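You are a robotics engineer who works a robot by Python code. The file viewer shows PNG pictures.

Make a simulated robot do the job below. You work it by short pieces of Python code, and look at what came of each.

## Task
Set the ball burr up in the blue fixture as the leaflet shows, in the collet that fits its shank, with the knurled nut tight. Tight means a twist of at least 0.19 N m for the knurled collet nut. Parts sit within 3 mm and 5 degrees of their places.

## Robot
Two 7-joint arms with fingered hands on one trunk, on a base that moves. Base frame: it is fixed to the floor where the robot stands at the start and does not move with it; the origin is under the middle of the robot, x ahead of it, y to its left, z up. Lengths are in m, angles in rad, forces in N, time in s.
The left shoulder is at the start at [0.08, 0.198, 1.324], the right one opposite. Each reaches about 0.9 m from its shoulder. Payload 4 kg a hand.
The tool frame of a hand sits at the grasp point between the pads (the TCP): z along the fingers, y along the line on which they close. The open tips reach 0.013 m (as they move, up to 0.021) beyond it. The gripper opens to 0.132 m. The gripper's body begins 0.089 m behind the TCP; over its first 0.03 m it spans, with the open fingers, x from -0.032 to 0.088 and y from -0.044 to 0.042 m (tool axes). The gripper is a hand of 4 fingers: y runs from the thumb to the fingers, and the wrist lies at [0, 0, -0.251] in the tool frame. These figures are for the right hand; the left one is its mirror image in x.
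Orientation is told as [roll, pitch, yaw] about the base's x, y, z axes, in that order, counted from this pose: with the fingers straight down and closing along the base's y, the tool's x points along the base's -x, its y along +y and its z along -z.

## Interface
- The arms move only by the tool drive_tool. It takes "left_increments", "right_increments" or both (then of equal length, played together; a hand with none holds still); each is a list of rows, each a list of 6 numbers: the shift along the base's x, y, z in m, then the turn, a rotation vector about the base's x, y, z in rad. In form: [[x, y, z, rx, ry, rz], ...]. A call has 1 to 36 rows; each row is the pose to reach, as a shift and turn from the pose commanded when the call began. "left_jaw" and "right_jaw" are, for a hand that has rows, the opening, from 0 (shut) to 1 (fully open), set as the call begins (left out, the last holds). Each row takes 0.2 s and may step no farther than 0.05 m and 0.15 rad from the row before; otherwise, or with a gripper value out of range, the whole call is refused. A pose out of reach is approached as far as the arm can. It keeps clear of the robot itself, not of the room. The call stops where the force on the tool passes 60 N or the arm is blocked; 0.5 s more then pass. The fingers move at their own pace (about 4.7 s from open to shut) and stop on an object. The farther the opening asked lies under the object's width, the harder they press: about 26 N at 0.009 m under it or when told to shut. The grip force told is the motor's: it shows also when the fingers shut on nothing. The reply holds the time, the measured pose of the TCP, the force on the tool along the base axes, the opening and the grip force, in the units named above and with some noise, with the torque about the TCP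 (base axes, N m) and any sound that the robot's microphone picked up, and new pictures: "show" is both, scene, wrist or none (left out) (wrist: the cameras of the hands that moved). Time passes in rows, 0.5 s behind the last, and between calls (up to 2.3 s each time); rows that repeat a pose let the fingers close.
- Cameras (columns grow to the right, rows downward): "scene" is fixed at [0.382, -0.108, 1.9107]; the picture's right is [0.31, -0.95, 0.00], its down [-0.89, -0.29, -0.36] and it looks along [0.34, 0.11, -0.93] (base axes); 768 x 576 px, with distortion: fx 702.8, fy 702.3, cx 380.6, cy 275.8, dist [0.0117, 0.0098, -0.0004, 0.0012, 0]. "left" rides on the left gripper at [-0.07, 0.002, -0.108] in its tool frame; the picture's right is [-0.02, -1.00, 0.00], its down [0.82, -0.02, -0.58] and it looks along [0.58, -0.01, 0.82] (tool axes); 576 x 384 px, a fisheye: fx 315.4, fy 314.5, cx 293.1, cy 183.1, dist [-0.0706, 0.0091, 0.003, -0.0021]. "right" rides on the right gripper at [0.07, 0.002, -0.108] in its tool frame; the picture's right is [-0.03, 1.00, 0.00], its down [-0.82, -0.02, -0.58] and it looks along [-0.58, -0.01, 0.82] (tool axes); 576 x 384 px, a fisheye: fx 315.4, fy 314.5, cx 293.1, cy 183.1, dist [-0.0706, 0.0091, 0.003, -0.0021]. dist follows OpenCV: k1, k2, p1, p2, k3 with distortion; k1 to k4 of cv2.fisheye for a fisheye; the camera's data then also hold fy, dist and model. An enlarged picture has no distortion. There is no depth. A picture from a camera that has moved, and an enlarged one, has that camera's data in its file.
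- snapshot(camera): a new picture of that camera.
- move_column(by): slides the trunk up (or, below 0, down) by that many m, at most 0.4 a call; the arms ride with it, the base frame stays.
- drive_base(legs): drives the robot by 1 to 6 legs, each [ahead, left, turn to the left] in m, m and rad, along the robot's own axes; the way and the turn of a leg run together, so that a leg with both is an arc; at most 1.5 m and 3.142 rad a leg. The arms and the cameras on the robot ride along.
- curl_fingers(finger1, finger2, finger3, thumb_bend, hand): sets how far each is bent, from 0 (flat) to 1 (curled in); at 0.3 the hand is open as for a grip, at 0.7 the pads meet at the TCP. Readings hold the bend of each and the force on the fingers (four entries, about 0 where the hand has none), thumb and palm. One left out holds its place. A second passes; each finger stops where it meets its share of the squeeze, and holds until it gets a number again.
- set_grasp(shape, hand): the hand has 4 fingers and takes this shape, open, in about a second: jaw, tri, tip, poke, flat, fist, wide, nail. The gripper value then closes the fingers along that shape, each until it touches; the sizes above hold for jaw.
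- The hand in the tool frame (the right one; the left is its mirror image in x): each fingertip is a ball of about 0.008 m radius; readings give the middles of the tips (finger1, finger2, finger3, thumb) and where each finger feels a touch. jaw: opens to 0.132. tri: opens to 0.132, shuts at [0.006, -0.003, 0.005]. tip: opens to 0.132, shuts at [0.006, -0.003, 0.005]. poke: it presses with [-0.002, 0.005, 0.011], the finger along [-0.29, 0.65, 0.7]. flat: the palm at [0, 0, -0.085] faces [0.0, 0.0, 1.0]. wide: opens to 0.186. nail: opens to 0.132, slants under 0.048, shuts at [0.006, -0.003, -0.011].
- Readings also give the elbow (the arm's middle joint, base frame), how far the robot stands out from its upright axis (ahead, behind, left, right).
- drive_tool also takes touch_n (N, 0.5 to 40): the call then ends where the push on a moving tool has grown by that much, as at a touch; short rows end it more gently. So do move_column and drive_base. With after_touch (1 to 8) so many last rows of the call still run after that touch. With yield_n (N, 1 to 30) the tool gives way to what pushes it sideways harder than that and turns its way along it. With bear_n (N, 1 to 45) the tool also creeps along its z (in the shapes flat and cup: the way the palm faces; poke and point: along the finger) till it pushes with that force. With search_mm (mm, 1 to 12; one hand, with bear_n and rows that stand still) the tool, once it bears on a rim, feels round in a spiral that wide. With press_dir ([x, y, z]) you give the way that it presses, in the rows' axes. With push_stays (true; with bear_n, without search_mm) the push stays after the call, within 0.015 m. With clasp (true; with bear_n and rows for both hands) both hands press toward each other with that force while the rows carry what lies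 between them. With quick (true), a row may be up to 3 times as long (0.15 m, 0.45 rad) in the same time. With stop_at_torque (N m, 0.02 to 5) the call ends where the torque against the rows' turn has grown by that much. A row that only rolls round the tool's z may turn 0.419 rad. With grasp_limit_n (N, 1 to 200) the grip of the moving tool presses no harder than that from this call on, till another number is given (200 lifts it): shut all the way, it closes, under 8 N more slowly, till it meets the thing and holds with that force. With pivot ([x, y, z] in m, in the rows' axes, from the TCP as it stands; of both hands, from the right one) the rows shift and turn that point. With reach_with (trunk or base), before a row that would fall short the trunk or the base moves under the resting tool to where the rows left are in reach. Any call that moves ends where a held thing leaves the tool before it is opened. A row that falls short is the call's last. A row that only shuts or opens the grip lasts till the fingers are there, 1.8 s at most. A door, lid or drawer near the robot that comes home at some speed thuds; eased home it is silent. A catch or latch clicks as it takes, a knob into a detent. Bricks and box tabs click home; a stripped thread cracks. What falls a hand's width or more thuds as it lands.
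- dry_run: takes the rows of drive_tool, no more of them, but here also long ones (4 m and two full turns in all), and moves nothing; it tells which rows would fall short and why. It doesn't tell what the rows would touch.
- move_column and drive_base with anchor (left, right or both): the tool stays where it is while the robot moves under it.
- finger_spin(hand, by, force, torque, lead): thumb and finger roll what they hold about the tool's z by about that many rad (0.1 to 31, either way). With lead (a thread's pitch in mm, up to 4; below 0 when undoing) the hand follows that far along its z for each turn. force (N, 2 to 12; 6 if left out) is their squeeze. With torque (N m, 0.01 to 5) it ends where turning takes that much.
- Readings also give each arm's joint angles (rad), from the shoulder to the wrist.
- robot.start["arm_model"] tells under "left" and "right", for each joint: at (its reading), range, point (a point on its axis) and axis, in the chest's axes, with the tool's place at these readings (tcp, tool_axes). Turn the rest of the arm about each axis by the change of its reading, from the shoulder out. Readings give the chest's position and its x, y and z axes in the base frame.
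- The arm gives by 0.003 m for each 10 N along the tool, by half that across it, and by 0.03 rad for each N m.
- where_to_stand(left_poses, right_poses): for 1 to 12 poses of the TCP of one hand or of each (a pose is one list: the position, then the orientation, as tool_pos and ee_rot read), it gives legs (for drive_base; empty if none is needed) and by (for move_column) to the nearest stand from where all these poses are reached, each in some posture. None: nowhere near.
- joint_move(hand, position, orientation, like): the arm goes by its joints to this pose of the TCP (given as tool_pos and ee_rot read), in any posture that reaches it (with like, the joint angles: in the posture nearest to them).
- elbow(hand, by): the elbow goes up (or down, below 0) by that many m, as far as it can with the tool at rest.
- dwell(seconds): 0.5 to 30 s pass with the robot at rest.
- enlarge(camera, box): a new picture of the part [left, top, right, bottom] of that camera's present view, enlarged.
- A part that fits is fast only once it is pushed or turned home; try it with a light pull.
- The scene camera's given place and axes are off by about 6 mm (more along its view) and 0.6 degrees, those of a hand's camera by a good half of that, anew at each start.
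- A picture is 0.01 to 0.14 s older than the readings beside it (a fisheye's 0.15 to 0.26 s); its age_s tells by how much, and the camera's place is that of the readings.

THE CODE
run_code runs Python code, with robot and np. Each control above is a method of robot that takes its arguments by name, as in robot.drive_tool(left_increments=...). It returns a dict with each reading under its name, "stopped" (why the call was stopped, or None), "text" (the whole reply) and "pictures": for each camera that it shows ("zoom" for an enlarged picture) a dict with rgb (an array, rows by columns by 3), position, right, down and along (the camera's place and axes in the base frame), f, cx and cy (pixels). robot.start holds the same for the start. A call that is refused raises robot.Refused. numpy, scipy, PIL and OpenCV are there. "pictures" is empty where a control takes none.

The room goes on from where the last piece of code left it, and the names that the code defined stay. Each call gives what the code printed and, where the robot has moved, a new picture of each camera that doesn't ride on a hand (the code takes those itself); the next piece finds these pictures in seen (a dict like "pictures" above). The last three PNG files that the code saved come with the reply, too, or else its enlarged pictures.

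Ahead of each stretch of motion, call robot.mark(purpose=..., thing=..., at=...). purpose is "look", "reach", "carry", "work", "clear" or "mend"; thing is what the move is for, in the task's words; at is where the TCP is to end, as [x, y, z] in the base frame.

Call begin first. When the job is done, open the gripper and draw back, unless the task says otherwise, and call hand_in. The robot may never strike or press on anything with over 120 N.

Request:
begin()

```text
The code runs in /workdir/runs/start0.
time: 0.0
left_tool_pos: [0.3955, 0.0944, 0.9859]
left_ee_rot: [0.001, -0.001, 0.124]
left_force: [0.1, -0.2, 1.2]
left_ft_torque: [-0.01, -0.01, -0.01]
left_width: 0.1319
left_finger_force: 0.1
left_shape: jaw
left_bend: [0.3, 0.3, 0.3, 0.3]
left_finger forces: [0.0, 0.0, 0.0, 0.1, 0.0, 0.0]
left_fingertips: [[-0.0182, 0.0744, 0.0053], [0.0178, 0.0737, 0.0039], [0.018, -0.0742, 0.0049], [-0.0176, -0.0746, 0.0044]]
left_joint angles: [-0.314, -0.733, 1.662, 1.134, 1.847, 2.861, -2.428]
left_elbow: [0.12, 0.1829, 1.1254]
right_tool_pos: [0.43, -0.234, 0.9863]
right_ee_rot: [-0.001, -0.001, 0.125]
right_force: [0.4, -0.8, -0.7]
right_ft_torque: [0.02, 0.03, -0.01]
right_width: 0.132
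right_finger_force: 0.0
right_shape: jaw
right_bend: [0.3, 0.3, 0.3, 0.3]
right_finger forces: [0.0, 0.0, 0.0, 0.1, 0.1, 0.0]
right_fingertips: [[0.0181, 0.0736, 0.0049], [-0.0181, 0.0737, 0.0048], [-0.0176, -0.0743, 0.0047], [0.0177, -0.0745, 0.0054]]
right_joint angles: [0.103, -0.618, 1.621, 1.056, 1.847, 2.861, 0.049]
right_elbow: [0.1437, -0.2048, 1.1263]
trunk travel left (down, up): [-0.733, 0.107]
robot x, y, heading: [-0.0044, 0.003, -0.002]
stands out: [0.49, 0.275, 0.302, 0.32]
chest position: [0.0018, 0.0005, 1.3229]
chest axes: [[1.0, 0.0, -0.0013], [0.0, 1.0, 0.0003], [0.0013, -0.0003, 1.0]]
at 0 s; pictures: scene
```

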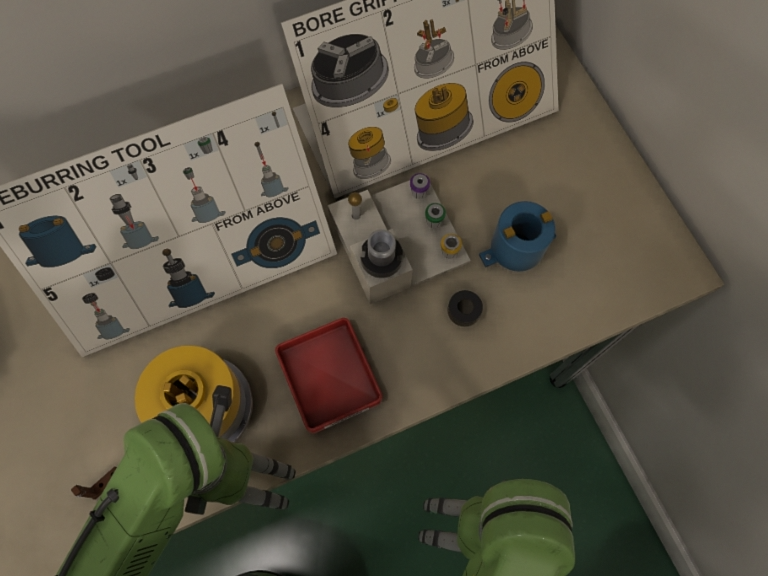

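```python
from PIL import Image
print(robot.start.keys())
print(robot.start['pictures']['scene'].keys())
def zoom(cam, box, name):
    r = robot.enlarge(camera=cam, box=box)
    p = r['pictures']['zoom']
    Image.fromarray(p['rgb']).save(name)
    return p
z1 = zoom('scene',[0,80,345,360],'z1.png')
z2 = zoom('scene',[320,150,570,340],'z2.png')
print({k:v for k,v in z1.items() if k!='rgb'}, z1['rgb'].shape)
print({k:v for k,v in robot.start['pictures']['scene'].items() if k!='rgb'})
print(robot.start['arm_model'])
```

```text
dict_keys(['stopped', 'text', 'time', 'left_tool_pos', 'left_ee_rot', 'left_force', 'left_ft_torque', 'left_width', 'left_finger_force', 'left_shape', 'left_bend', 'left_finger forces', 'left_fingertips', 'left_joint angles', 'left_elbow', 'right_tool_pos', 'right_ee_rot', 'right_force', 'right_ft_torque', 'right_width', 'right_finger_force', 'right_shape', 'right_bend', 'right_finger forces', 'right_fingertips', 'right_joint angles', 'right_elbow', 'trunk travel left (down, up)', 'robot x, y, heading', 'stands out', 'chest position', 'chest axes', 'pictures', 'arm_model'])
dict_keys(['position', 'right', 'down', 'along', 'f', 'cx', 'cy', 'fy', 'dist', 'model', 'age_s', 'rgb'])
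{'position': array([ 0.382 , -0.108 ,  1.9107]), 'right': array([ 0.3121, -0.95  ,  0.    ]), 'down': array([-0.888 , -0.2917, -0.3556]), 'along': array([ 0.3378,  0.111 , -0.9347]), 'f': 1445.8, 'cx': 811.1, 'cy': 402.5, 'age_s': 0.069} (576, 768, 3)
{'position': array([ 0.382 , -0.108 ,  1.9107]), 'right': array([ 0.3121, -0.95  ,  0.    ]), 'down': array([-0.888 , -0.2917, -0.3556]), 'along': array([ 0.3378,  0.111 , -0.9347]), 'f': 702.8, 'cx': 380.6, 'cy': 275.8, 'fy': 702.3, 'dist': array([ 0.0117,  0.0098, -0.0004,  0.0012,  0.    ]), 'model': 'radial', 'age_s': 0.069}
{'left': {'at': [-0.31468, -0.73374, 1.66068, 1.13394, 1.84603, 2.86007, -2.42775], 'range': [[-1.8675, 1.8675], [-1.15192, 2.16421], [-0.45379, 1.65806], [0.03491, 2.56563], [-2.86234, 2.86234], [-2.86234, 2.86234], [-3.00197, 3.00197]], 'point': [[0.0781, 0.1979, 0.1002], [0.0782, 0.1979, 0.0002], [-0.0286, 0.2326, -0.1247], [0.1198, 0.1844, -0.1965], [0.2179, 0.1524, -0.1822], [0.3918, 0.0958, -0.0842], [0.3919, 0.0958, -0.1542]], 'axis': [[-0.0013, 0.0003, 1.0], [-0.3096, -0.9509, -0.0002], [-0.3096, -0.9509, -0.0002], [-0.3096, -0.9509, -0.0002], [-0.8383, 0.273, -0.4719], [-0.7204, 0.482, 0.4987], [-0.0021, -0.0002, 1.0]], 'slides': [False, False, False, False, False, False, False], 'tcp': [0.3923, 0.0958, -0.3356], 'tool_axes': [[-0.9924, -0.1232, -0.0021], [-0.1232, 0.9924, -0.0001], [0.0021, 0.0002, -1.0]]}, 'right': {'at': [0.10367, -0.61732, 1.62193, 1.05627, 1.84691, 2.86007, 0.04852], 'range': [[-1.8675, 1.8675], [-1.15192, 2.16421], [-0.45379, 1.65806], [0.03491, 2.56563], [-2.86234, 2.86234], [-2.86234, 2.86234], [-3.00197, 3.00197]], 'point': [[0.0781, -0.1972, 0.1003], [0.0782, -0.1972, 0.0003], [-0.0183, -0.1872, -0.1368], [0.142, -0.2039, -0.1963], [0.2445, -0.2145, -0.1819], [0.4265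, -0.2335, -0.084], [0.4266, -0.2335, -0.154]], 'axis': [[0.0013, -0.0003, -1.0], [-0.1035, -0.9946, 0.0001], [-0.1035, -0.9946, 0.0001], [-0.1035, -0.9946, 0.0001], [0.8769, -0.0912, 0.4719], [0.8541, 0.1484, -0.4986], [0.0019, -0.0002, -1.0]], 'slides': [False, False, False, False, False, False, False], 'tcp': [0.427, -0.2335, -0.3354], 'tool_axes': [[-0.9923, -0.1236, -0.0019], [-0.1236, 0.9923, -0.0005], [0.0019, -0.0002, -1.0]]}}
at 0 s; pictures: z1.png, z2.png
```

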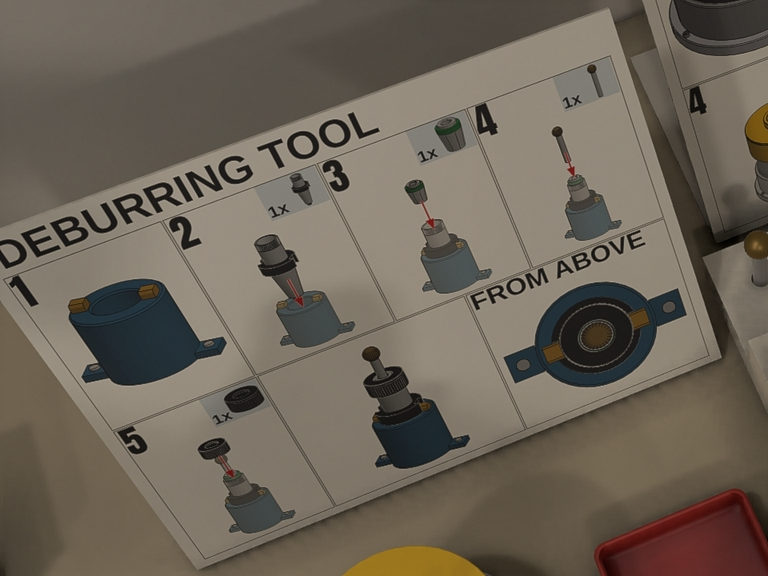

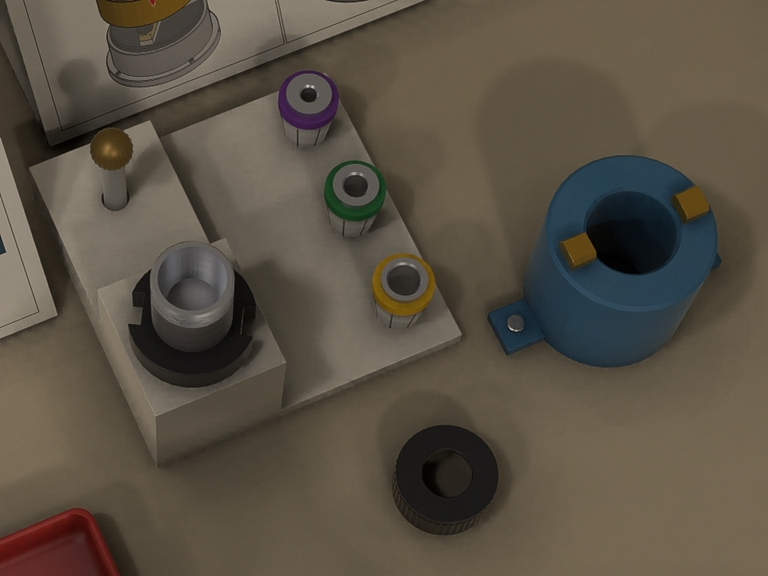

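```python
z1 = zoom('scene',[70,140,230,260],'z1.png')
z2 = zoom('scene',[180,100,320,205],'z2.png')
z3 = zoom('scene',[70,235,230,355],'z3.png')
```

```text
at 0 s; pictures: z1.png, z2.png, z3.png
```

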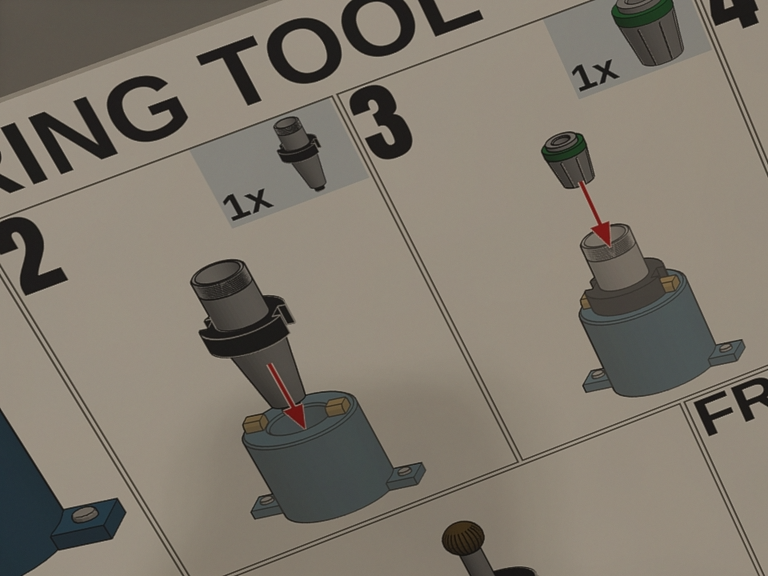

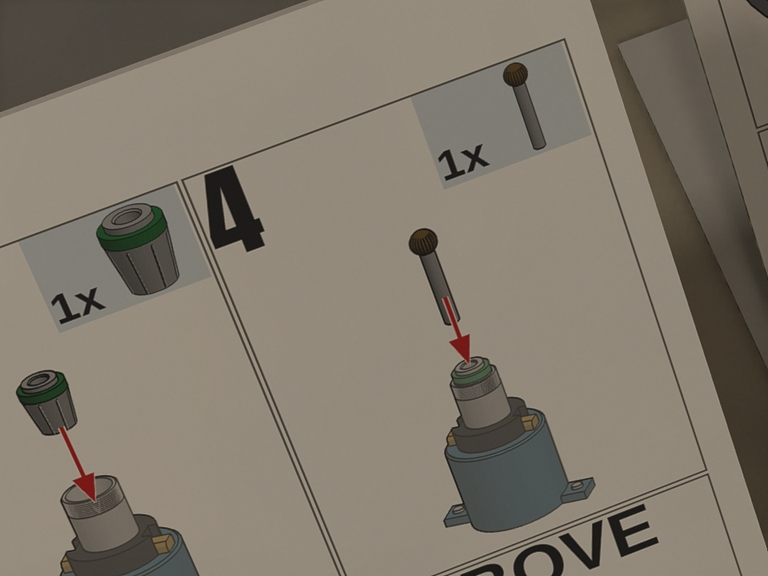

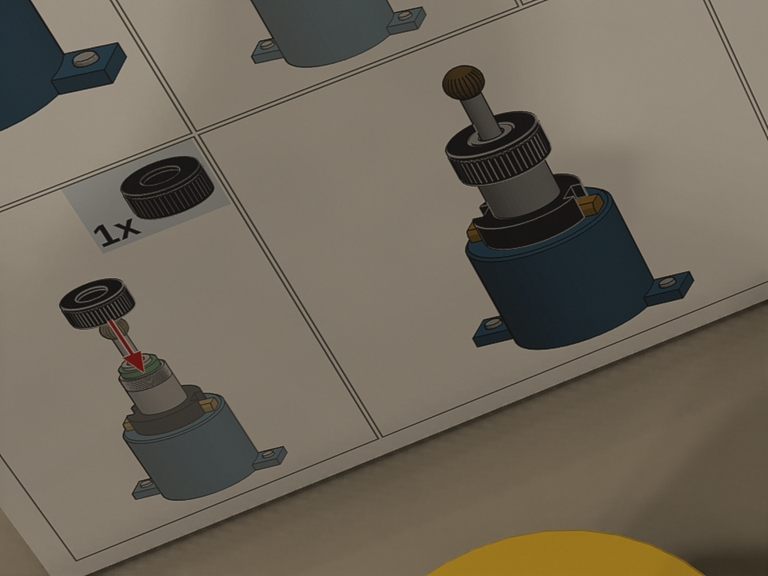

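```python
za = zoom('scene',[320,185,448,281+16],'z1.png')
zb = zoom('scene',[380,168,508,264],'z2.png')
zc = zoom('scene',[460,185,588,281],'z3.png')
for z in (za,zb,zc): print({k:v for k,v in z.items() if k in ('f','cx','cy')}, z['rgb'].shape)
```

```text
{'f': 3611.8, 'cx': 366.6, 'cy': 466.9} (576, 768, 3)
{'f': 4216.9, 'cx': 4.0, 'cy': 646.6} (576, 768, 3)
{'f': 4216.9, 'cx': -475.1, 'cy': 544.5} (576, 768, 3)
at 0 s; pictures: z1.png, z2.png, z3.png
```

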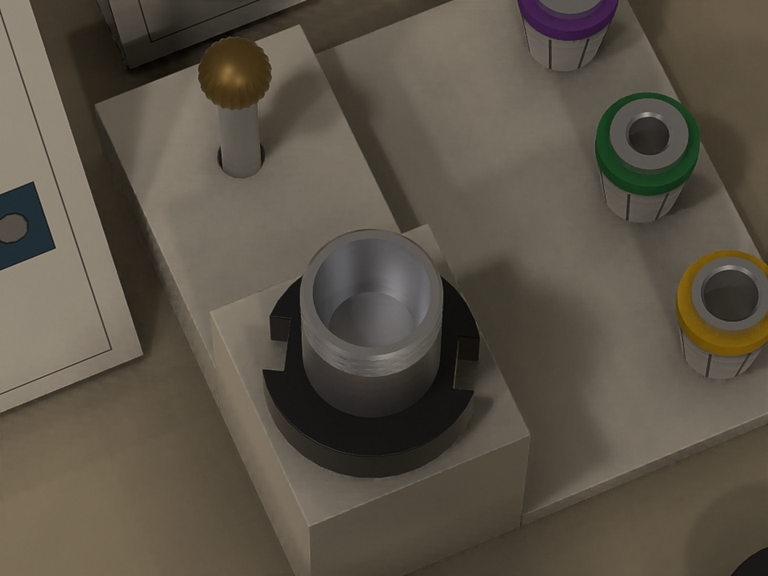

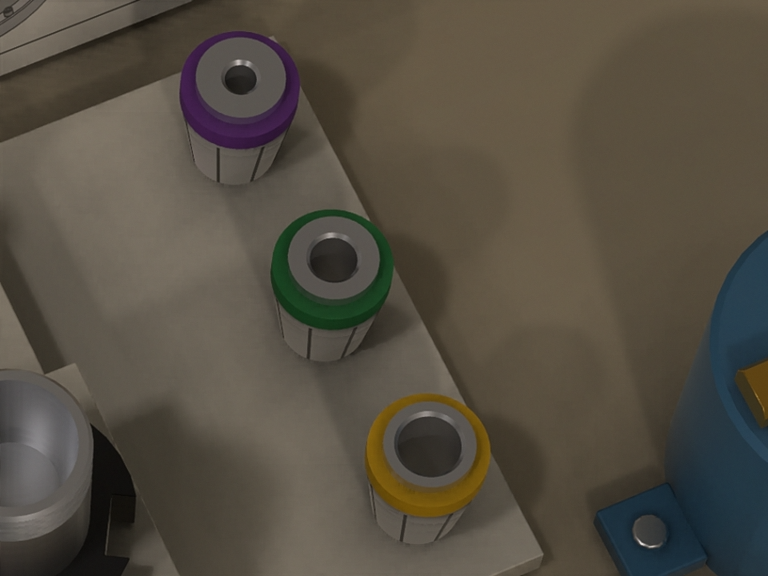

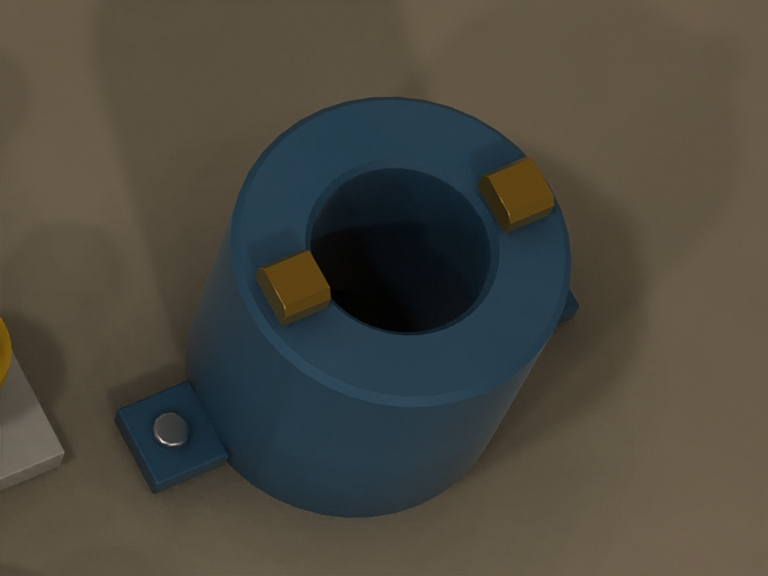

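```python
def snap(cam,name=None):
    r = robot.snapshot(camera=cam)
    p = r['pictures'][cam]
    if name: Image.fromarray(p['rgb']).save(name)
    return p
pl0 = snap('left','l.png'); pr0 = snap('right','r.png')
ps0 = snap('scene')
for p in (pl0,pr0): print({k:v for k,v in p.items() if k!='rgb'})
zn = zoom('scene',[400,260,528,356],'z1.png')
```

```text
{'position': array([0.4641, 0.1045, 1.0957]), 'right': array([ 1.469e-01, -9.891e-01,  3.000e-04]), 'down': array([-0.8069, -0.1196,  0.5785]), 'along': array([-0.5722, -0.0852, -0.8157]), 'f': 315.4, 'cx': 293.1, 'cy': 183.1, 'fy': 314.5, 'dist': array([-0.0706,  0.0091,  0.003 , -0.0021]), 'model': 'fisheye', 'age_s': 0.212}
{'position': array([ 0.3603, -0.2425,  1.0944]), 'right': array([-9.710e-02,  9.952e-01,  6.000e-04]), 'down': array([0.8136, 0.079 , 0.5761]), 'along': array([ 0.5733,  0.0565, -0.8174]), 'f': 315.4, 'cx': 293.1, 'cy': 183.1, 'fy': 314.5, 'dist': array([-0.0706,  0.0091,  0.003 , -0.0021]), 'model': 'fisheye', 'age_s': 0.211}
at 0 s; pictures: l.png, r.png, z1.png
```

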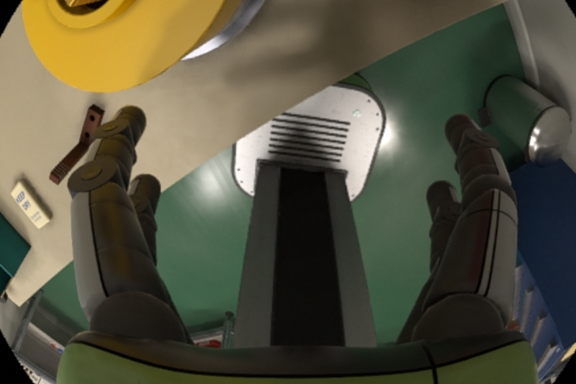

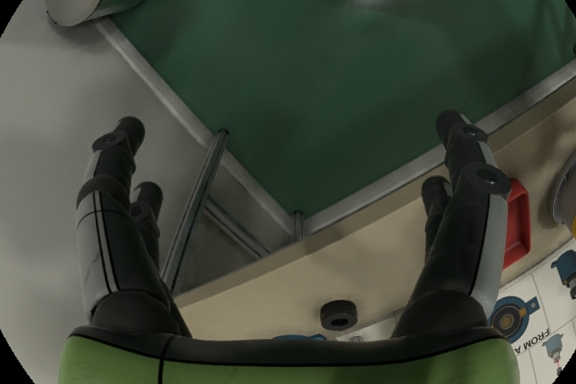

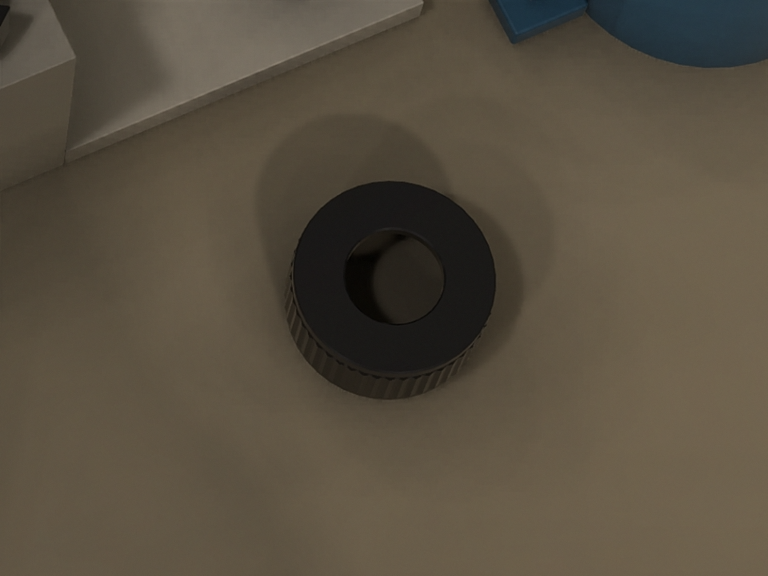

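```python
import cv2
from scipy.spatial.transform import Rotation as Rot
np.set_printoptions(precision=4, suppress=True)
def camR(p): return np.stack([p['right'],p['down'],p['along']],1).astype(float)
def Kof(p): return np.array([[p['f'],0,p['cx']],[0,p.get('fy',p['f']),p['cy']],[0,0,1.]])
def ray(p,uv):
    uv=np.array(uv,float).reshape(-1,1,2)
    m=p.get('model')
    if m=='fisheye': xy=cv2.fisheye.undistortPoints(uv,Kof(p),np.array(p['dist'],float))
    elif m=='radial': xy=cv2.undistortPoints(uv,Kof(p),np.array(p['dist'],float))
    else: xy=cv2.undistortPoints(uv,Kof(p),np.zeros(5))
    xy=xy.reshape(-1,2)
    d=np.c_[xy,np.ones(len(xy))]@camR(p).T
    d/=np.linalg.norm(d,axis=1,keepdims=True)
    return d[0] if len(d)==1 else d
def proj(p,X):
    X=np.array(X,float).reshape(-1,3)
    c=(X-p['position'])@camR(p)
    m=p.get('model')
    if m=='fisheye': uv,_=cv2.fisheye.projectPoints(c.reshape(-1,1,3),np.zeros(3),np.zeros(3),Kof(p),np.array(p['dist'],float))
    else: uv,_=cv2.projectPoints(c.reshape(-1,1,3),np.zeros(3),np.zeros(3),Kof(p),np.array(p['dist'],float) if m else np.zeros(5))
    uv=uv.reshape(-1,2)
    return uv[0] if len(uv)==1 else uv
def onz(p,uv,z):
    d=ray(p,uv); o=np.array(p['position'])
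    if d.ndim==1: return o+d*(z-o[2])/d[2]
    return o+d*((z-o[2])/d[:,2])[:,None]
def tri(obs):
    A=np.zeros((3,3));b=np.zeros(3)
    for p,uv in obs:
        d=ray(p,uv);M=np.eye(3)-np.outer(d,d);A+=M;b+=M@p['position']
    X=np.linalg.solve(A,b)
    return X,[np.linalg.norm(np.cross(X-p['position'],ray(p,uv))) for p,uv in obs]
zr=zoom('right',[270,270,400,360],'z1.png')
print({k:v for k,v in zr.items() if k!='rgb'})
print(tri([(zn,(394,276)),(pr0,(340,321))]))
```

```text
{'position': array([ 0.3603, -0.2425,  1.0944]), 'right': array([-0.0971,  0.9952,  0.0006]), 'down': array([0.8136, 0.079 , 0.5761]), 'along': array([ 0.5733,  0.0565, -0.8174]), 'f': 1153.2, 'cx': 97.2, 'cy': -274.0, 'age_s': 0.211}
(array([ 0.7539, -0.1307,  0.8688]), [np.float64(0.005070053036429628), np.float64(0.005070053036429512)])
at 0 s; pictures: z1.png
```

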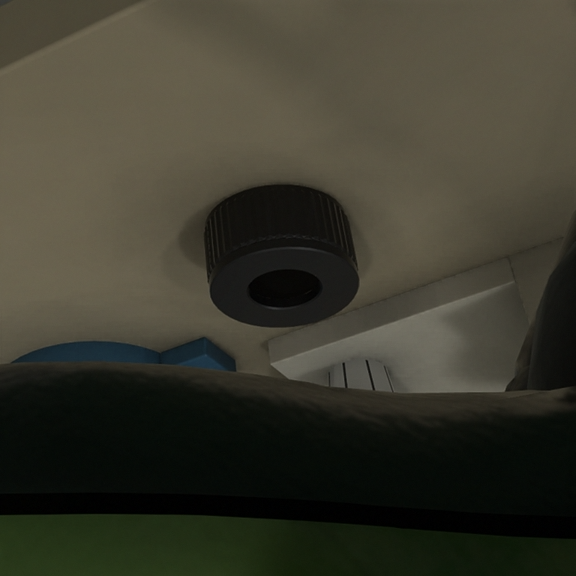

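```python
print(tri([(zn,(394,276)),(zr,(285,287))]))
print('plate corner', tri([(zn,(422,3)),(zr,(270,364))]))
print('plate corner bottom', tri([(zn,(421,16)),(zr,(269,340))]))
print('block corner bottom', tri([(zn,(65,163)),(zr,(508,256))]))
print('foot corner bottom', tri([(zn,(513,43)),(zr,(205,337))]))
ZT=0.845
def height(p,uv_base,uv_top,z0):
    B=onz(p,uv_base,z0); d=ray(p,uv_top); o=p['position']
    t=np.dot(B[:2]-o[:2],d[:2])/np.dot(d[:2],d[:2])
    return B, o+t*d
print('fixture',height(zc,(355,355),(401,247),ZT))
for z in (0.92,0.93,0.94,0.95): print(z,onz(zc,[(401,247),(294,283),(517,191),(232,240),(570,255)],z))
print('block',height(z2 if False else za,(521,526),(529,436),ZT))
print('green',height(zb,(324,320),(333,258),ZT+0.008))
for z in (0.95,0.97,0.99): print('holder',onz(za,[(371,294),(301,294),(441,294)],z))
print('burr',onz(za,(241,156),0.89),height(za,(241,156),(235,73),0.89))
print('table corner',onz(ps0,[(722,285),(300,474),(560,30)],ZT))
print('leaflets',onz(ps0,[(84,356),(337,255),(335,196),(558,112)],ZT))
```

```text
(array([ 0.7531, -0.131 ,  0.8714]), [np.float64(0.005432249673441612), np.float64(0.0054322496734415795)])
plate corner (array([ 0.8352, -0.1185,  0.8579]), [np.float64(0.006517628157385462), np.float64(0.00651762815738552)])
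plate corner bottom (array([ 0.8353, -0.1185,  0.8483]), [np.float64(0.005697180348345824), np.float64(0.005697180348345855)])
block corner bottom (array([ 0.7657, -0.0382,  0.8469]), [np.float64(0.005109128520218778), np.float64(0.005109128520218867)])
foot corner bottom (array([ 0.8353, -0.1449,  0.8483]), [np.float64(0.006203750998574642), np.float64(0.006203750998574733)])
fixture (array([ 0.8914, -0.181 ,  0.845 ]), array([ 0.8915, -0.18  ,  0.9146]))
0.92 [[ 0.8888 -0.1797  0.92  ]
 [ 0.8703 -0.156   0.92  ]
 [ 0.9137 -0.2044  0.92  ]
 [ 0.8771 -0.1377  0.92  ]
 [ 0.9002 -0.2216  0.92  ]]
0.93 [[ 0.8837 -0.1789  0.93  ]
 [ 0.8653 -0.1555  0.93  ]
 [ 0.9084 -0.2034  0.93  ]
 [ 0.8721 -0.1374  0.93  ]
 [ 0.8949 -0.2205  0.93  ]]
0.94 [[ 0.8785 -0.1782  0.94  ]
 [ 0.8604 -0.155   0.94  ]
 [ 0.903  -0.2025  0.94  ]
 [ 0.8671 -0.1371  0.94  ]
 [ 0.8897 -0.2193  0.94  ]]
0.95 [[ 0.8734 -0.1775  0.95  ]
 [ 0.8555 -0.1545  0.95  ]
 [ 0.8976 -0.2015  0.95  ]
 [ 0.8621 -0.1368  0.95  ]
 [ 0.8845 -0.2182  0.95  ]]
block (array([ 0.7634, -0.0337,  0.845 ]), array([ 0.7633, -0.0329,  0.9224]))
green (array([ 0.8837, -0.0363,  0.853 ]), array([ 0.8836, -0.036 ,  0.8917]))
holder [[0.7805 0.0216 0.95  ]
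 [0.7742 0.0409 0.95  ]
 [0.7869 0.0023 0.95  ]]
holder [[0.7722 0.0189 0.97  ]
 [0.766  0.0378 0.97  ]
 [0.7784 0.     0.97  ]]
holder [[ 0.7639  0.0162  0.99  ]
 [ 0.7579  0.0347  0.99  ]
 [ 0.77   -0.0023  0.99  ]]
burr [0.8374 0.083  0.89  ] (array([0.8374, 0.083 , 0.89  ]), array([0.8374, 0.0829, 0.9467]))
table corner [[ 0.9231 -0.5074  0.845 ]
 [ 0.4351  0.0338  0.845 ]
 [ 1.3374 -0.1458  0.845 ]]
leaflets [[ 0.4966  0.4146  0.845 ]
 [ 0.7795  0.0979  0.845 ]
 [ 0.8806  0.1372  0.845 ]
 [ 1.1612 -0.1834  0.845 ]]
at 0 s; pictures: none, as the robot has not moved
```

```python
th=np.radians(41.9); nn=np.array([np.cos(th),np.sin(th),0]); tt=np.array([-np.sin(th),np.cos(th),0])
def nt(P): P=np.array(P).reshape(-1,3); return np.c_[P@nn,P@tt,P[:,2]]
print('wall foot',nt(onz(ps0,[(575,385),(690,576)],0)))
print('wall foot R',nt(onz(pr0,[(112,18),(303,218)],0)))
print('back wall foot',nt(onz(pr0,[(303,218),(576,60)],0)))
print('bin',nt(onz(pr0,[(140,5),(110,14)],0)), nt(onz(pl0,[(487,100),(500,78),(495,125)],0)))
print('blue',nt(onz(pl0,[(510,160),(505,200)],0)))
for z in (0.2,0.3): print('base',onz(pl0,[(340,85),(380,105),(385,130),(365,195),(235,150),(240,190)],z))
print('yellow',[nt(onz(ps0,[(185,390),(135,390),(235,390)],z)) for z in (0.93,)])
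print(tri([(ps0,(182,390)),(pl0,(88,-5))]))
print('tray',nt(onz(ps0,[(277,347),(346,318),(384,400),(312,433)],0.88)))
# leaflet lean: top corners share t with the bottom ones
for b,tp in [((337,255),(283,85)),((335,196),(281,22))]:
    B=onz(ps0,b,ZT); d=ray(ps0,tp); o=ps0['position']; s=(B-o)@tt/(d@tt); print('leaflet',nt(B),nt(o+s*d))
yaw=th
poses=[[0.777,0.02,0.955,0,0,yaw-0.5],[0.777,0.02,1.07,0,0,yaw-0.5],[0.891,-0.18,1.1,0,0,yaw],[0.891,-0.18,0.95,0,0,yaw],[0.884,-0.036,0.885,0,0,yaw],[0.837,0.083,0.95,0,0,yaw],[0.837,0.083,1.07,0,0,yaw],[0.753,-0.131,0.865,0,0,yaw]]
print(robot.where_to_stand(right_poses=poses)['text'])
print(robot.where_to_stand(left_poses=[p[:5]+[p[5]-np.pi] for p in poses])['text'])
```

```text
wall foot [[ 0.3699 -0.9865  0.    ]
 [-0.164  -1.0101 -0.    ]]
wall foot R [[-0.3087 -0.9765  0.    ]
 [ 0.9151 -0.958   0.    ]]
back wall foot [[ 0.9151 -0.958   0.    ]
 [ 0.9605  0.7259  0.    ]]
bin [[-0.2487 -0.8549  0.    ]
 [-0.3291 -0.9716  0.    ]] [[-0.3259 -0.736   0.    ]
 [-0.2599 -0.839   0.    ]
 [-0.4672 -0.7437  0.    ]]
blue [[-0.7153 -0.792   0.    ]
 [-0.9773 -0.7206  0.    ]]
base [[ 0.2105 -0.0742  0.2   ]
 [ 0.1708 -0.2125  0.2   ]
 [ 0.089  -0.2528  0.2   ]
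 [-0.1786 -0.2572  0.2   ]
 [-0.0596  0.22    0.2   ]
 [-0.2221  0.1945  0.2   ]]
base [[ 0.2389 -0.0543  0.3   ]
 [ 0.2035 -0.1771  0.3   ]
 [ 0.1309 -0.2129  0.3   ]
 [-0.1068 -0.2168  0.3   ]
 [-0.0012  0.2071  0.3   ]
 [-0.1455  0.1844  0.3   ]]
yellow [array([[ 0.507 , -0.1646,  0.93  ],
       [ 0.5353, -0.1004,  0.93  ],
       [ 0.4787, -0.2289,  0.93  ]])]
(array([0.4742, 0.2067, 0.9632]), [np.float64(0.00844364368269178), np.float64(0.00844364368269178)])
tray [[ 0.5287 -0.3035  0.88  ]
 [ 0.5291 -0.4167  0.88  ]
 [ 0.3902 -0.4191  0.88  ]
 [ 0.3883 -0.3045  0.88  ]]
leaflet [[ 0.6456 -0.4477  0.845 ]] [[ 0.7963 -0.4477  1.1128]]
leaflet [[ 0.7471 -0.486   0.845 ]] [[ 0.9107 -0.486   1.0956]]
legs: [[0.375, 0.0, 0.0], [0.0, 0.0, 0.262]]
by: 0.1
legs: [[0.45, -0.15, 0.0]]
by: 0.1
at 0 s; pictures: scene
```

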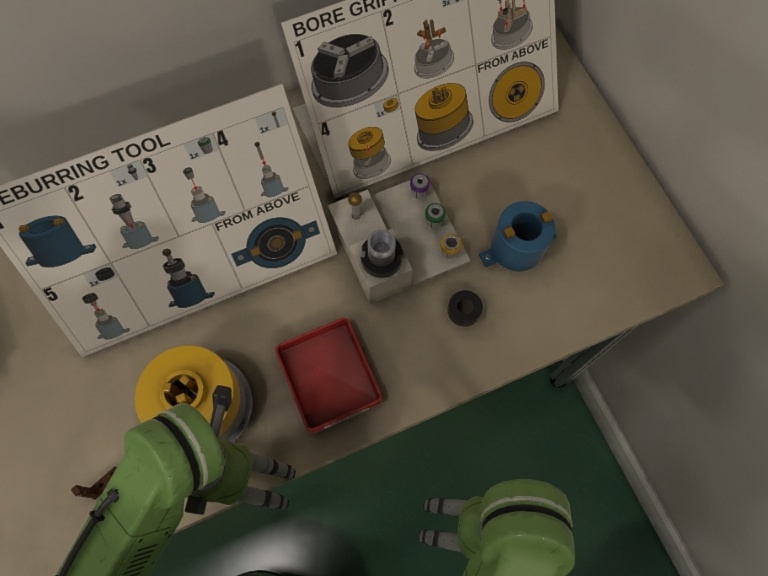

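```python
from scipy.optimize import least_squares
AM=robot.start['arm_model']
def fk(q,side='right',allp=False):
    m=AM[side]; R=np.eye(3); t=np.zeros(3); pts=[]
    for i in range(7):
        p=np.array(m['point'][i]); a=np.array(m['axis'][i]); a/=np.linalg.norm(a)
        pts.append(R@p+t)
        Ri=Rot.from_rotvec(a*(q[i]-m['at'][i])).as_matrix()
        t=t+R@(p-Ri@p); R=R@Ri
    P=R@np.array(m['tcp'])+t; A=R@np.array(m['tool_axes']).T
    return (P,A,np.array(pts)) if allp else (P,A)
R0=np.diag([-1.,1,-1])
def Rtool(rpy): return Rot.from_euler('xyz',rpy).as_matrix()@R0
def ik(P,A,side='right',q0=None):
    m=AM[side]; rg=np.array(m['range']); mid=rg.mean(1); hw=(rg[:,1]-rg[:,0])/2
    q0=np.clip(np.array(m['at'] if q0 is None else q0),rg[:,0]+.01,rg[:,1]-.01)
    def f(q):
        p,a=fk(q,side)
        return np.r_[(p-P)*100,Rot.from_matrix(a@A.T).as_rotvec()*30,0.05*((q-mid)/hw)**3]
    s=least_squares(f,q0,bounds=(rg[:,0],rg[:,1]),max_nfev=60)
    return s.x,np.linalg.norm(s.fun[:6]),np.min(np.minimum(s.x-rg[:,0],rg[:,1]-s.x))
for (n_,t_,h_,zc_) in [(0.10,-0.40,th,1.423),(0.06,-0.40,th,1.423),(0.14,-0.36,th-0.2,1.423),(0.14,-0.40,th,1.423)]:
    B=n_*nn+t_*tt+np.array([0,0,zc_]); Rb=Rot.from_euler('z',h_).as_matrix()
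    print(n_,t_,h_,B)
    for p in poses:
        q,e,mg=ik(Rb.T@(np.array(p[:3])-B),Rb.T@Rtool(p[3:]))
        print('  ',np.round(q,2),round(e,3),round(mg,2))
```

```text
0.1 -0.4 0.7312929565856241 [ 0.3416 -0.2309  1.423 ]
   [-0.22 -0.18  1.01  0.97  2.33  2.26  1.48] 0.0 0.54
   [-0.22 -0.22  1.38  0.84  2.01  2.68  1.16] 0.0 0.18
   [ 0.35 -0.42  1.6   0.88  1.84  2.86 -0.07] 0.0 0.0
   [ 0.35 -0.33  1.04  1.1   2.3   2.29  0.39] 0.0 0.56
   [0.04 0.22 0.29 1.21 2.41 2.12 0.8 ] 0.0 0.45
   [-0.2   0.32  0.54  0.9   2.37  2.19  1.  ] 0.0 0.49
   [-0.2   0.23  1.1   0.58  2.19  2.46  0.82] 0.0 0.41
   [ 0.01 -0.32  0.34  1.73  2.38  2.18  0.79] 0.001 0.49
0.06 -0.4 0.7312929565856241 [ 0.3118 -0.2577  1.423 ]
   [-0.2   0.02  0.88  0.88  2.35  2.22  1.48] 0.0 0.51
   [-0.2  -0.03  1.29  0.7   2.11  2.57  1.24] 0.0 0.3
   [ 0.31 -0.2   1.48  0.76  1.91  2.79  0.03] 0.0 0.07
   [ 0.31 -0.17  1.    0.95  2.34  2.24  0.46] 0.0 0.52
   [0.04 0.39 0.21 1.04 2.47 2.02 0.86] 0.0 0.39
   [-0.18  0.6   0.22  0.88  2.42  2.11  1.03] 0.0 0.44
   [-0.18  0.47  0.82  0.58  2.23  2.4   0.84] 0.0 0.46
   [ 0.01 -0.22  0.39  1.57  2.39  2.17  0.81] 0.0 0.48
0.14 -0.36 0.5312929565856241 [ 0.3446 -0.1745  1.423 ]
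   [-0.36 -0.2   1.02  0.98  2.32  2.27  1.41] 0.0 0.54
   [-0.36 -0.24  1.39  0.86  2.    2.69  1.09] 0.0 0.17
   [ 0.21 -0.35  1.56  0.85  1.84  2.86 -0.14] 0.0 0.0
   [ 0.21 -0.29  1.04  1.06  2.32  2.28  0.33] 0.0 0.55
   [-0.09  0.21  0.31  1.17  2.42  2.1   0.75] 0.0 0.44
   [-0.34  0.29  0.58  0.89  2.37  2.19  0.95] 0.0 0.49
   [-0.34  0.21  1.12  0.58  2.19  2.46  0.76] 0.0 0.4
   [-0.09 -0.3   0.32  1.73  2.37  2.19  0.7 ] 0.0 0.49
0.14 -0.4 0.7312929565856241 [ 0.3713 -0.2042  1.423 ]
   [-0.24 -0.34  1.05  1.12  2.29  2.32  1.46] 0.0 0.54
   [-0.24 -0.41  1.46  0.99  1.93  2.77  1.1 ] 0.0 0.09
   [ 0.39 -0.63  1.66  1.04  1.84  2.86 -0.11] 0.573 0.0
   [ 0.39 -0.46  1.04  1.27  2.27  2.35  0.31] 0.0 0.51
   [0.05 0.   0.47 1.26 2.39 2.16 0.77] 0.0 0.47
   [-0.21  0.06  0.83  0.86  2.37  2.2   1.01] 0.0 0.49
   [-0.21  0.02  1.27  0.67  2.12  2.54  0.77] 0.0 0.32
   [ 0.01 -0.44  0.34  1.84  2.39  2.16  0.8 ] 0.0 0.48
at 0 s; pictures: none, as the robot has not moved
```

```python
x0,y0,h0=robot.start['robot x, y, heading']
goal=np.array([0.312,-0.258]); dth=th-h0
d=Rot.from_euler('z',-h0).as_matrix()[:2,:2]@(goal-[x0,y0])
V=np.array([[np.sin(dth),-(1-np.cos(dth))],[1-np.cos(dth),np.sin(dth)]])/dth
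al=np.linalg.solve(V,d); print(al)
endp=np.r_[goal,0]+Rot.from_euler('z',dth).apply([0.434,-0.237,1.086])
robot.mark(purpose='reach',thing='tool holder',at=endp.tolist())
r=robot.move_column(by=0.1); print(r['stopped'],r['right_tool_pos'],r['left_tool_pos'])
r=robot.drive_base(legs=[[float(al[0]),float(al[1]),float(dth)]]); print(r['text'])
S=r
pr1=snap('right','r.png')
```

```text
[ 0.2071 -0.3648]
None [0.4289, -0.2336, 1.0852] [0.3944, 0.0949, 1.0866]
time: 4.9
left_tool_pos: [0.5427, 0.0776, 1.0861]
left_ee_rot: [0.001, 0.003, 0.865]
left_force: [0.8, -0.7, 0.4]
left_ft_torque: [-0.01, 0.02, -0.01]
left_width: 0.1319
left_finger_force: 0.1
left_shape: jaw
left_bend: [0.3, 0.3, 0.3, 0.3]
left_finger forces: [0.0, 0.0, 0.1, 0.0, 0.0, 0.0]
left_fingertips: [[-0.0182, 0.0744, 0.0053], [0.0178, 0.0737, 0.0039], [0.018, -0.0742, 0.0049], [-0.0176, -0.0746, 0.0044]]
left_joint angles: [-0.314, -0.74, 1.679, 1.122, 1.84, 2.866, -2.435]
left_elbow: [0.2835, -0.0385, 1.2269]
right_tool_pos: [0.7912, -0.1415, 1.0857]
right_ee_rot: [0.002, 0.003, 0.866]
right_force: [0.9, -1.3, 0.1]
right_ft_torque: [0.01, -0.01, 0.0]
right_width: 0.132
right_finger_force: 0.1
right_shape: jaw
right_bend: [0.3, 0.3, 0.3, 0.3]
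right_finger forces: [0.0, 0.0, 0.1, 0.1, 0.0, 0.1]
right_fingertips: [[0.0181, 0.0736, 0.0049], [-0.0181, 0.0737, 0.0048], [-0.0176, -0.0743, 0.0047], [0.0177, -0.0745, 0.0054]]
right_joint angles: [0.105, -0.625, 1.646, 1.038, 1.848, 2.859, 0.049]
right_elbow: [0.5591, -0.3105, 1.2282]
trunk travel left (down, up): [-0.83, 0.01]
robot x, y, heading: [0.3145, -0.2585, 0.745]
stands out: [0.491, 0.275, 0.301, 0.321]
chest position: [0.318, -0.2574, 1.4208]
chest axes: [[0.7377, 0.6751, -0.0021], [-0.6751, 0.7377, 0.0012], [0.0024, 0.0005, 1.0]]
at 5 s; pictures: scene, r.png
```

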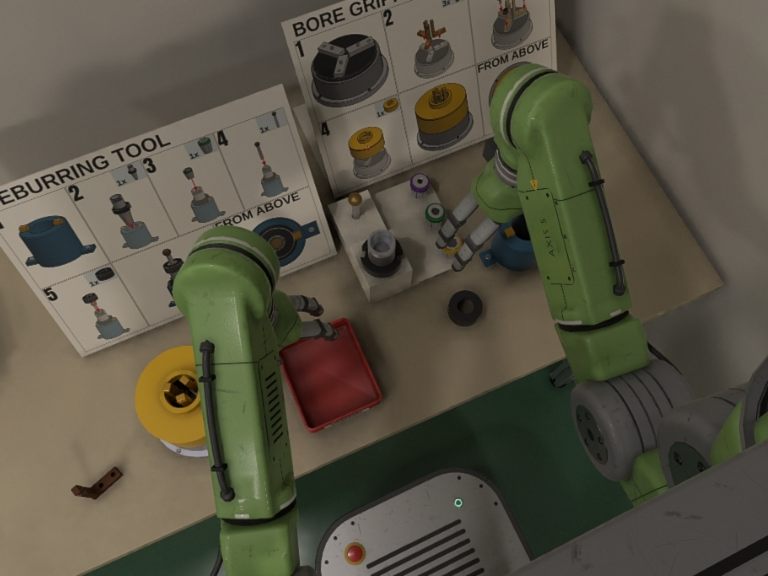

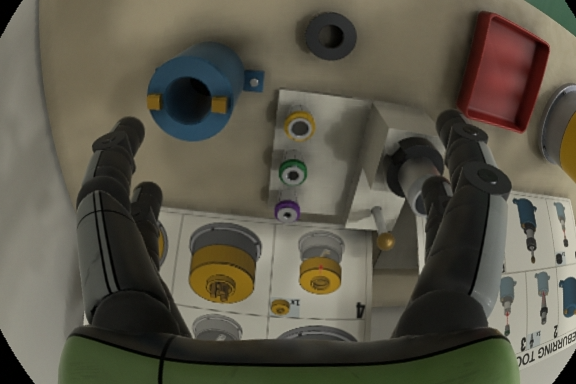

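```python
def zoomS(box,name,cam='right'):
    r=robot.enlarge(camera=cam,box=box); p=r['pictures']['zoom']
    if name: Image.fromarray(p['rgb']).save(name)
    return p
a_fix=zoomS([140,25,270,155],'z1.png')
a_col=zoomS([235,95,365,225],'z2.png')
a_hol=zoomS([330,115,470,255],'z3.png')
print(robot.enlarge(camera='right',box=[0,0,100,100]).keys())
for p in (a_fix,a_col,a_hol): print({k:v for k,v in p.items() if k!='rgb'})
```

```text
dict_keys(['stopped', 'text', '1.00 times; it has an f, cx and cy of its own', 'pictures'])
{'position': array([ 0.7449, -0.193 ,  1.1938]), 'right': array([-0.7442,  0.668 ,  0.0001]), 'down': array([0.5465, 0.6086, 0.5753]), 'along': array([ 0.3843,  0.4282, -0.8179]), 'f': 1055.9, 'cx': 650.6, 'cy': 670.6, 'age_s': 0.221}
{'position': array([ 0.7449, -0.193 ,  1.1938]), 'right': array([-0.7442,  0.668 ,  0.0001]), 'down': array([0.5465, 0.6086, 0.5753]), 'along': array([ 0.3843,  0.4282, -0.8179]), 'f': 1327.7, 'cx': 256.1, 'cy': 393.1, 'age_s': 0.221}
{'position': array([ 0.7449, -0.193 ,  1.1938]), 'right': array([-0.7442,  0.668 ,  0.0001]), 'down': array([0.5465, 0.6086, 0.5753]), 'along': array([ 0.3843,  0.4282, -0.8179]), 'f': 1055.0, 'cx': -124.2, 'cy': 280.0, 'age_s': 0.221}
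at 5 s; pictures: z1.png, z2.png, z3.png
```

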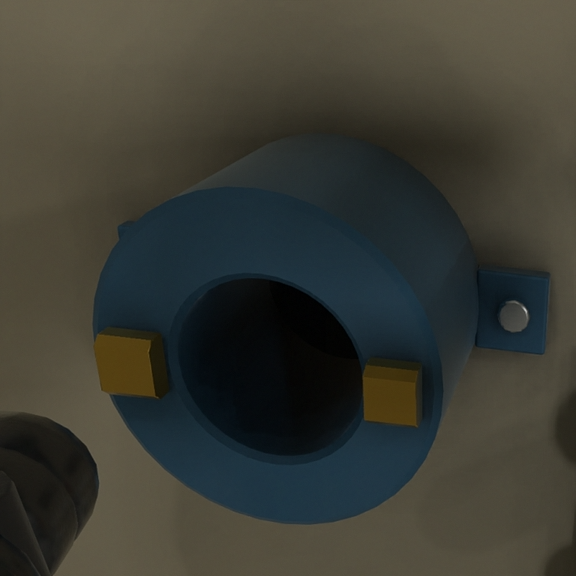

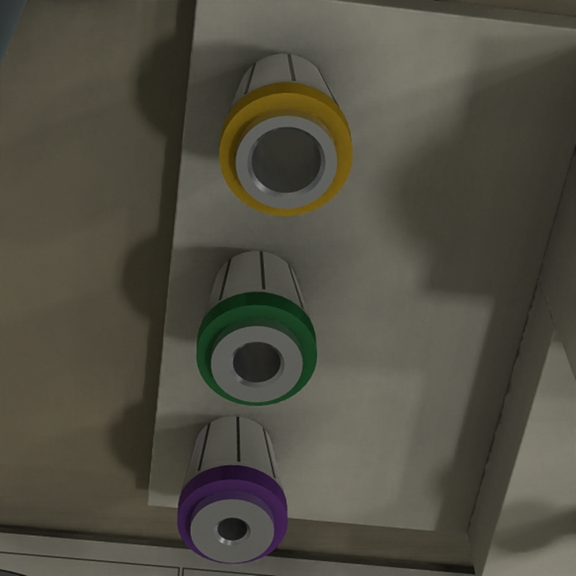

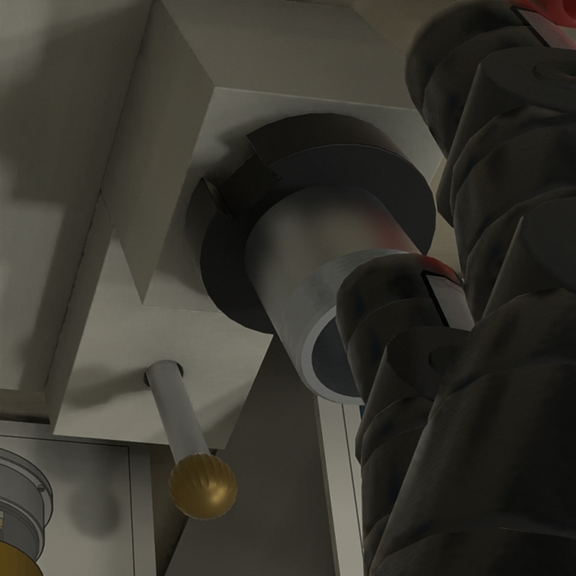

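```python
a_nut=zoomS([265,0,385,120],'z1.png')
a_f1=zoomS([80,100,200,220],'z2.png')
a_f2=zoomS([390,100,510,220],'z3.png')
def pose(r): return np.array(r['right_tool_pos']),Rtool(r['right_ee_rot'])
S1=S
P,A=pose(S)
tips=np.array(S['right_fingertips'])@A.T+P
print(proj(a_f1,tips[2:]),proj(a_f2,tips[:2]))
print(A.T@(pr1['position']-P),A.T@camR(pr1))
P_,A_=pose(robot.start);print(A_.T@(pr0['position']-P_),A_.T@camR(pr0))
```

```text
[[364.4496 440.9279]
 [271.1887 209.4182]] [[284.6499 181.6358]
 [203.1225 420.5915]]
[ 0.0696  0.0021 -0.1079] [[-0.0267 -0.8159 -0.5776]
 [ 0.9997 -0.0208 -0.0169]
 [ 0.0018 -0.5778  0.8161]]
[ 0.0701  0.0001 -0.1082] [[-0.0277 -0.8177 -0.5751]
 [ 0.9995 -0.0236 -0.0146]
 [-0.0016 -0.5753  0.818 ]]
at 5 s; pictures: z1.png, z2.png, z3.png
```

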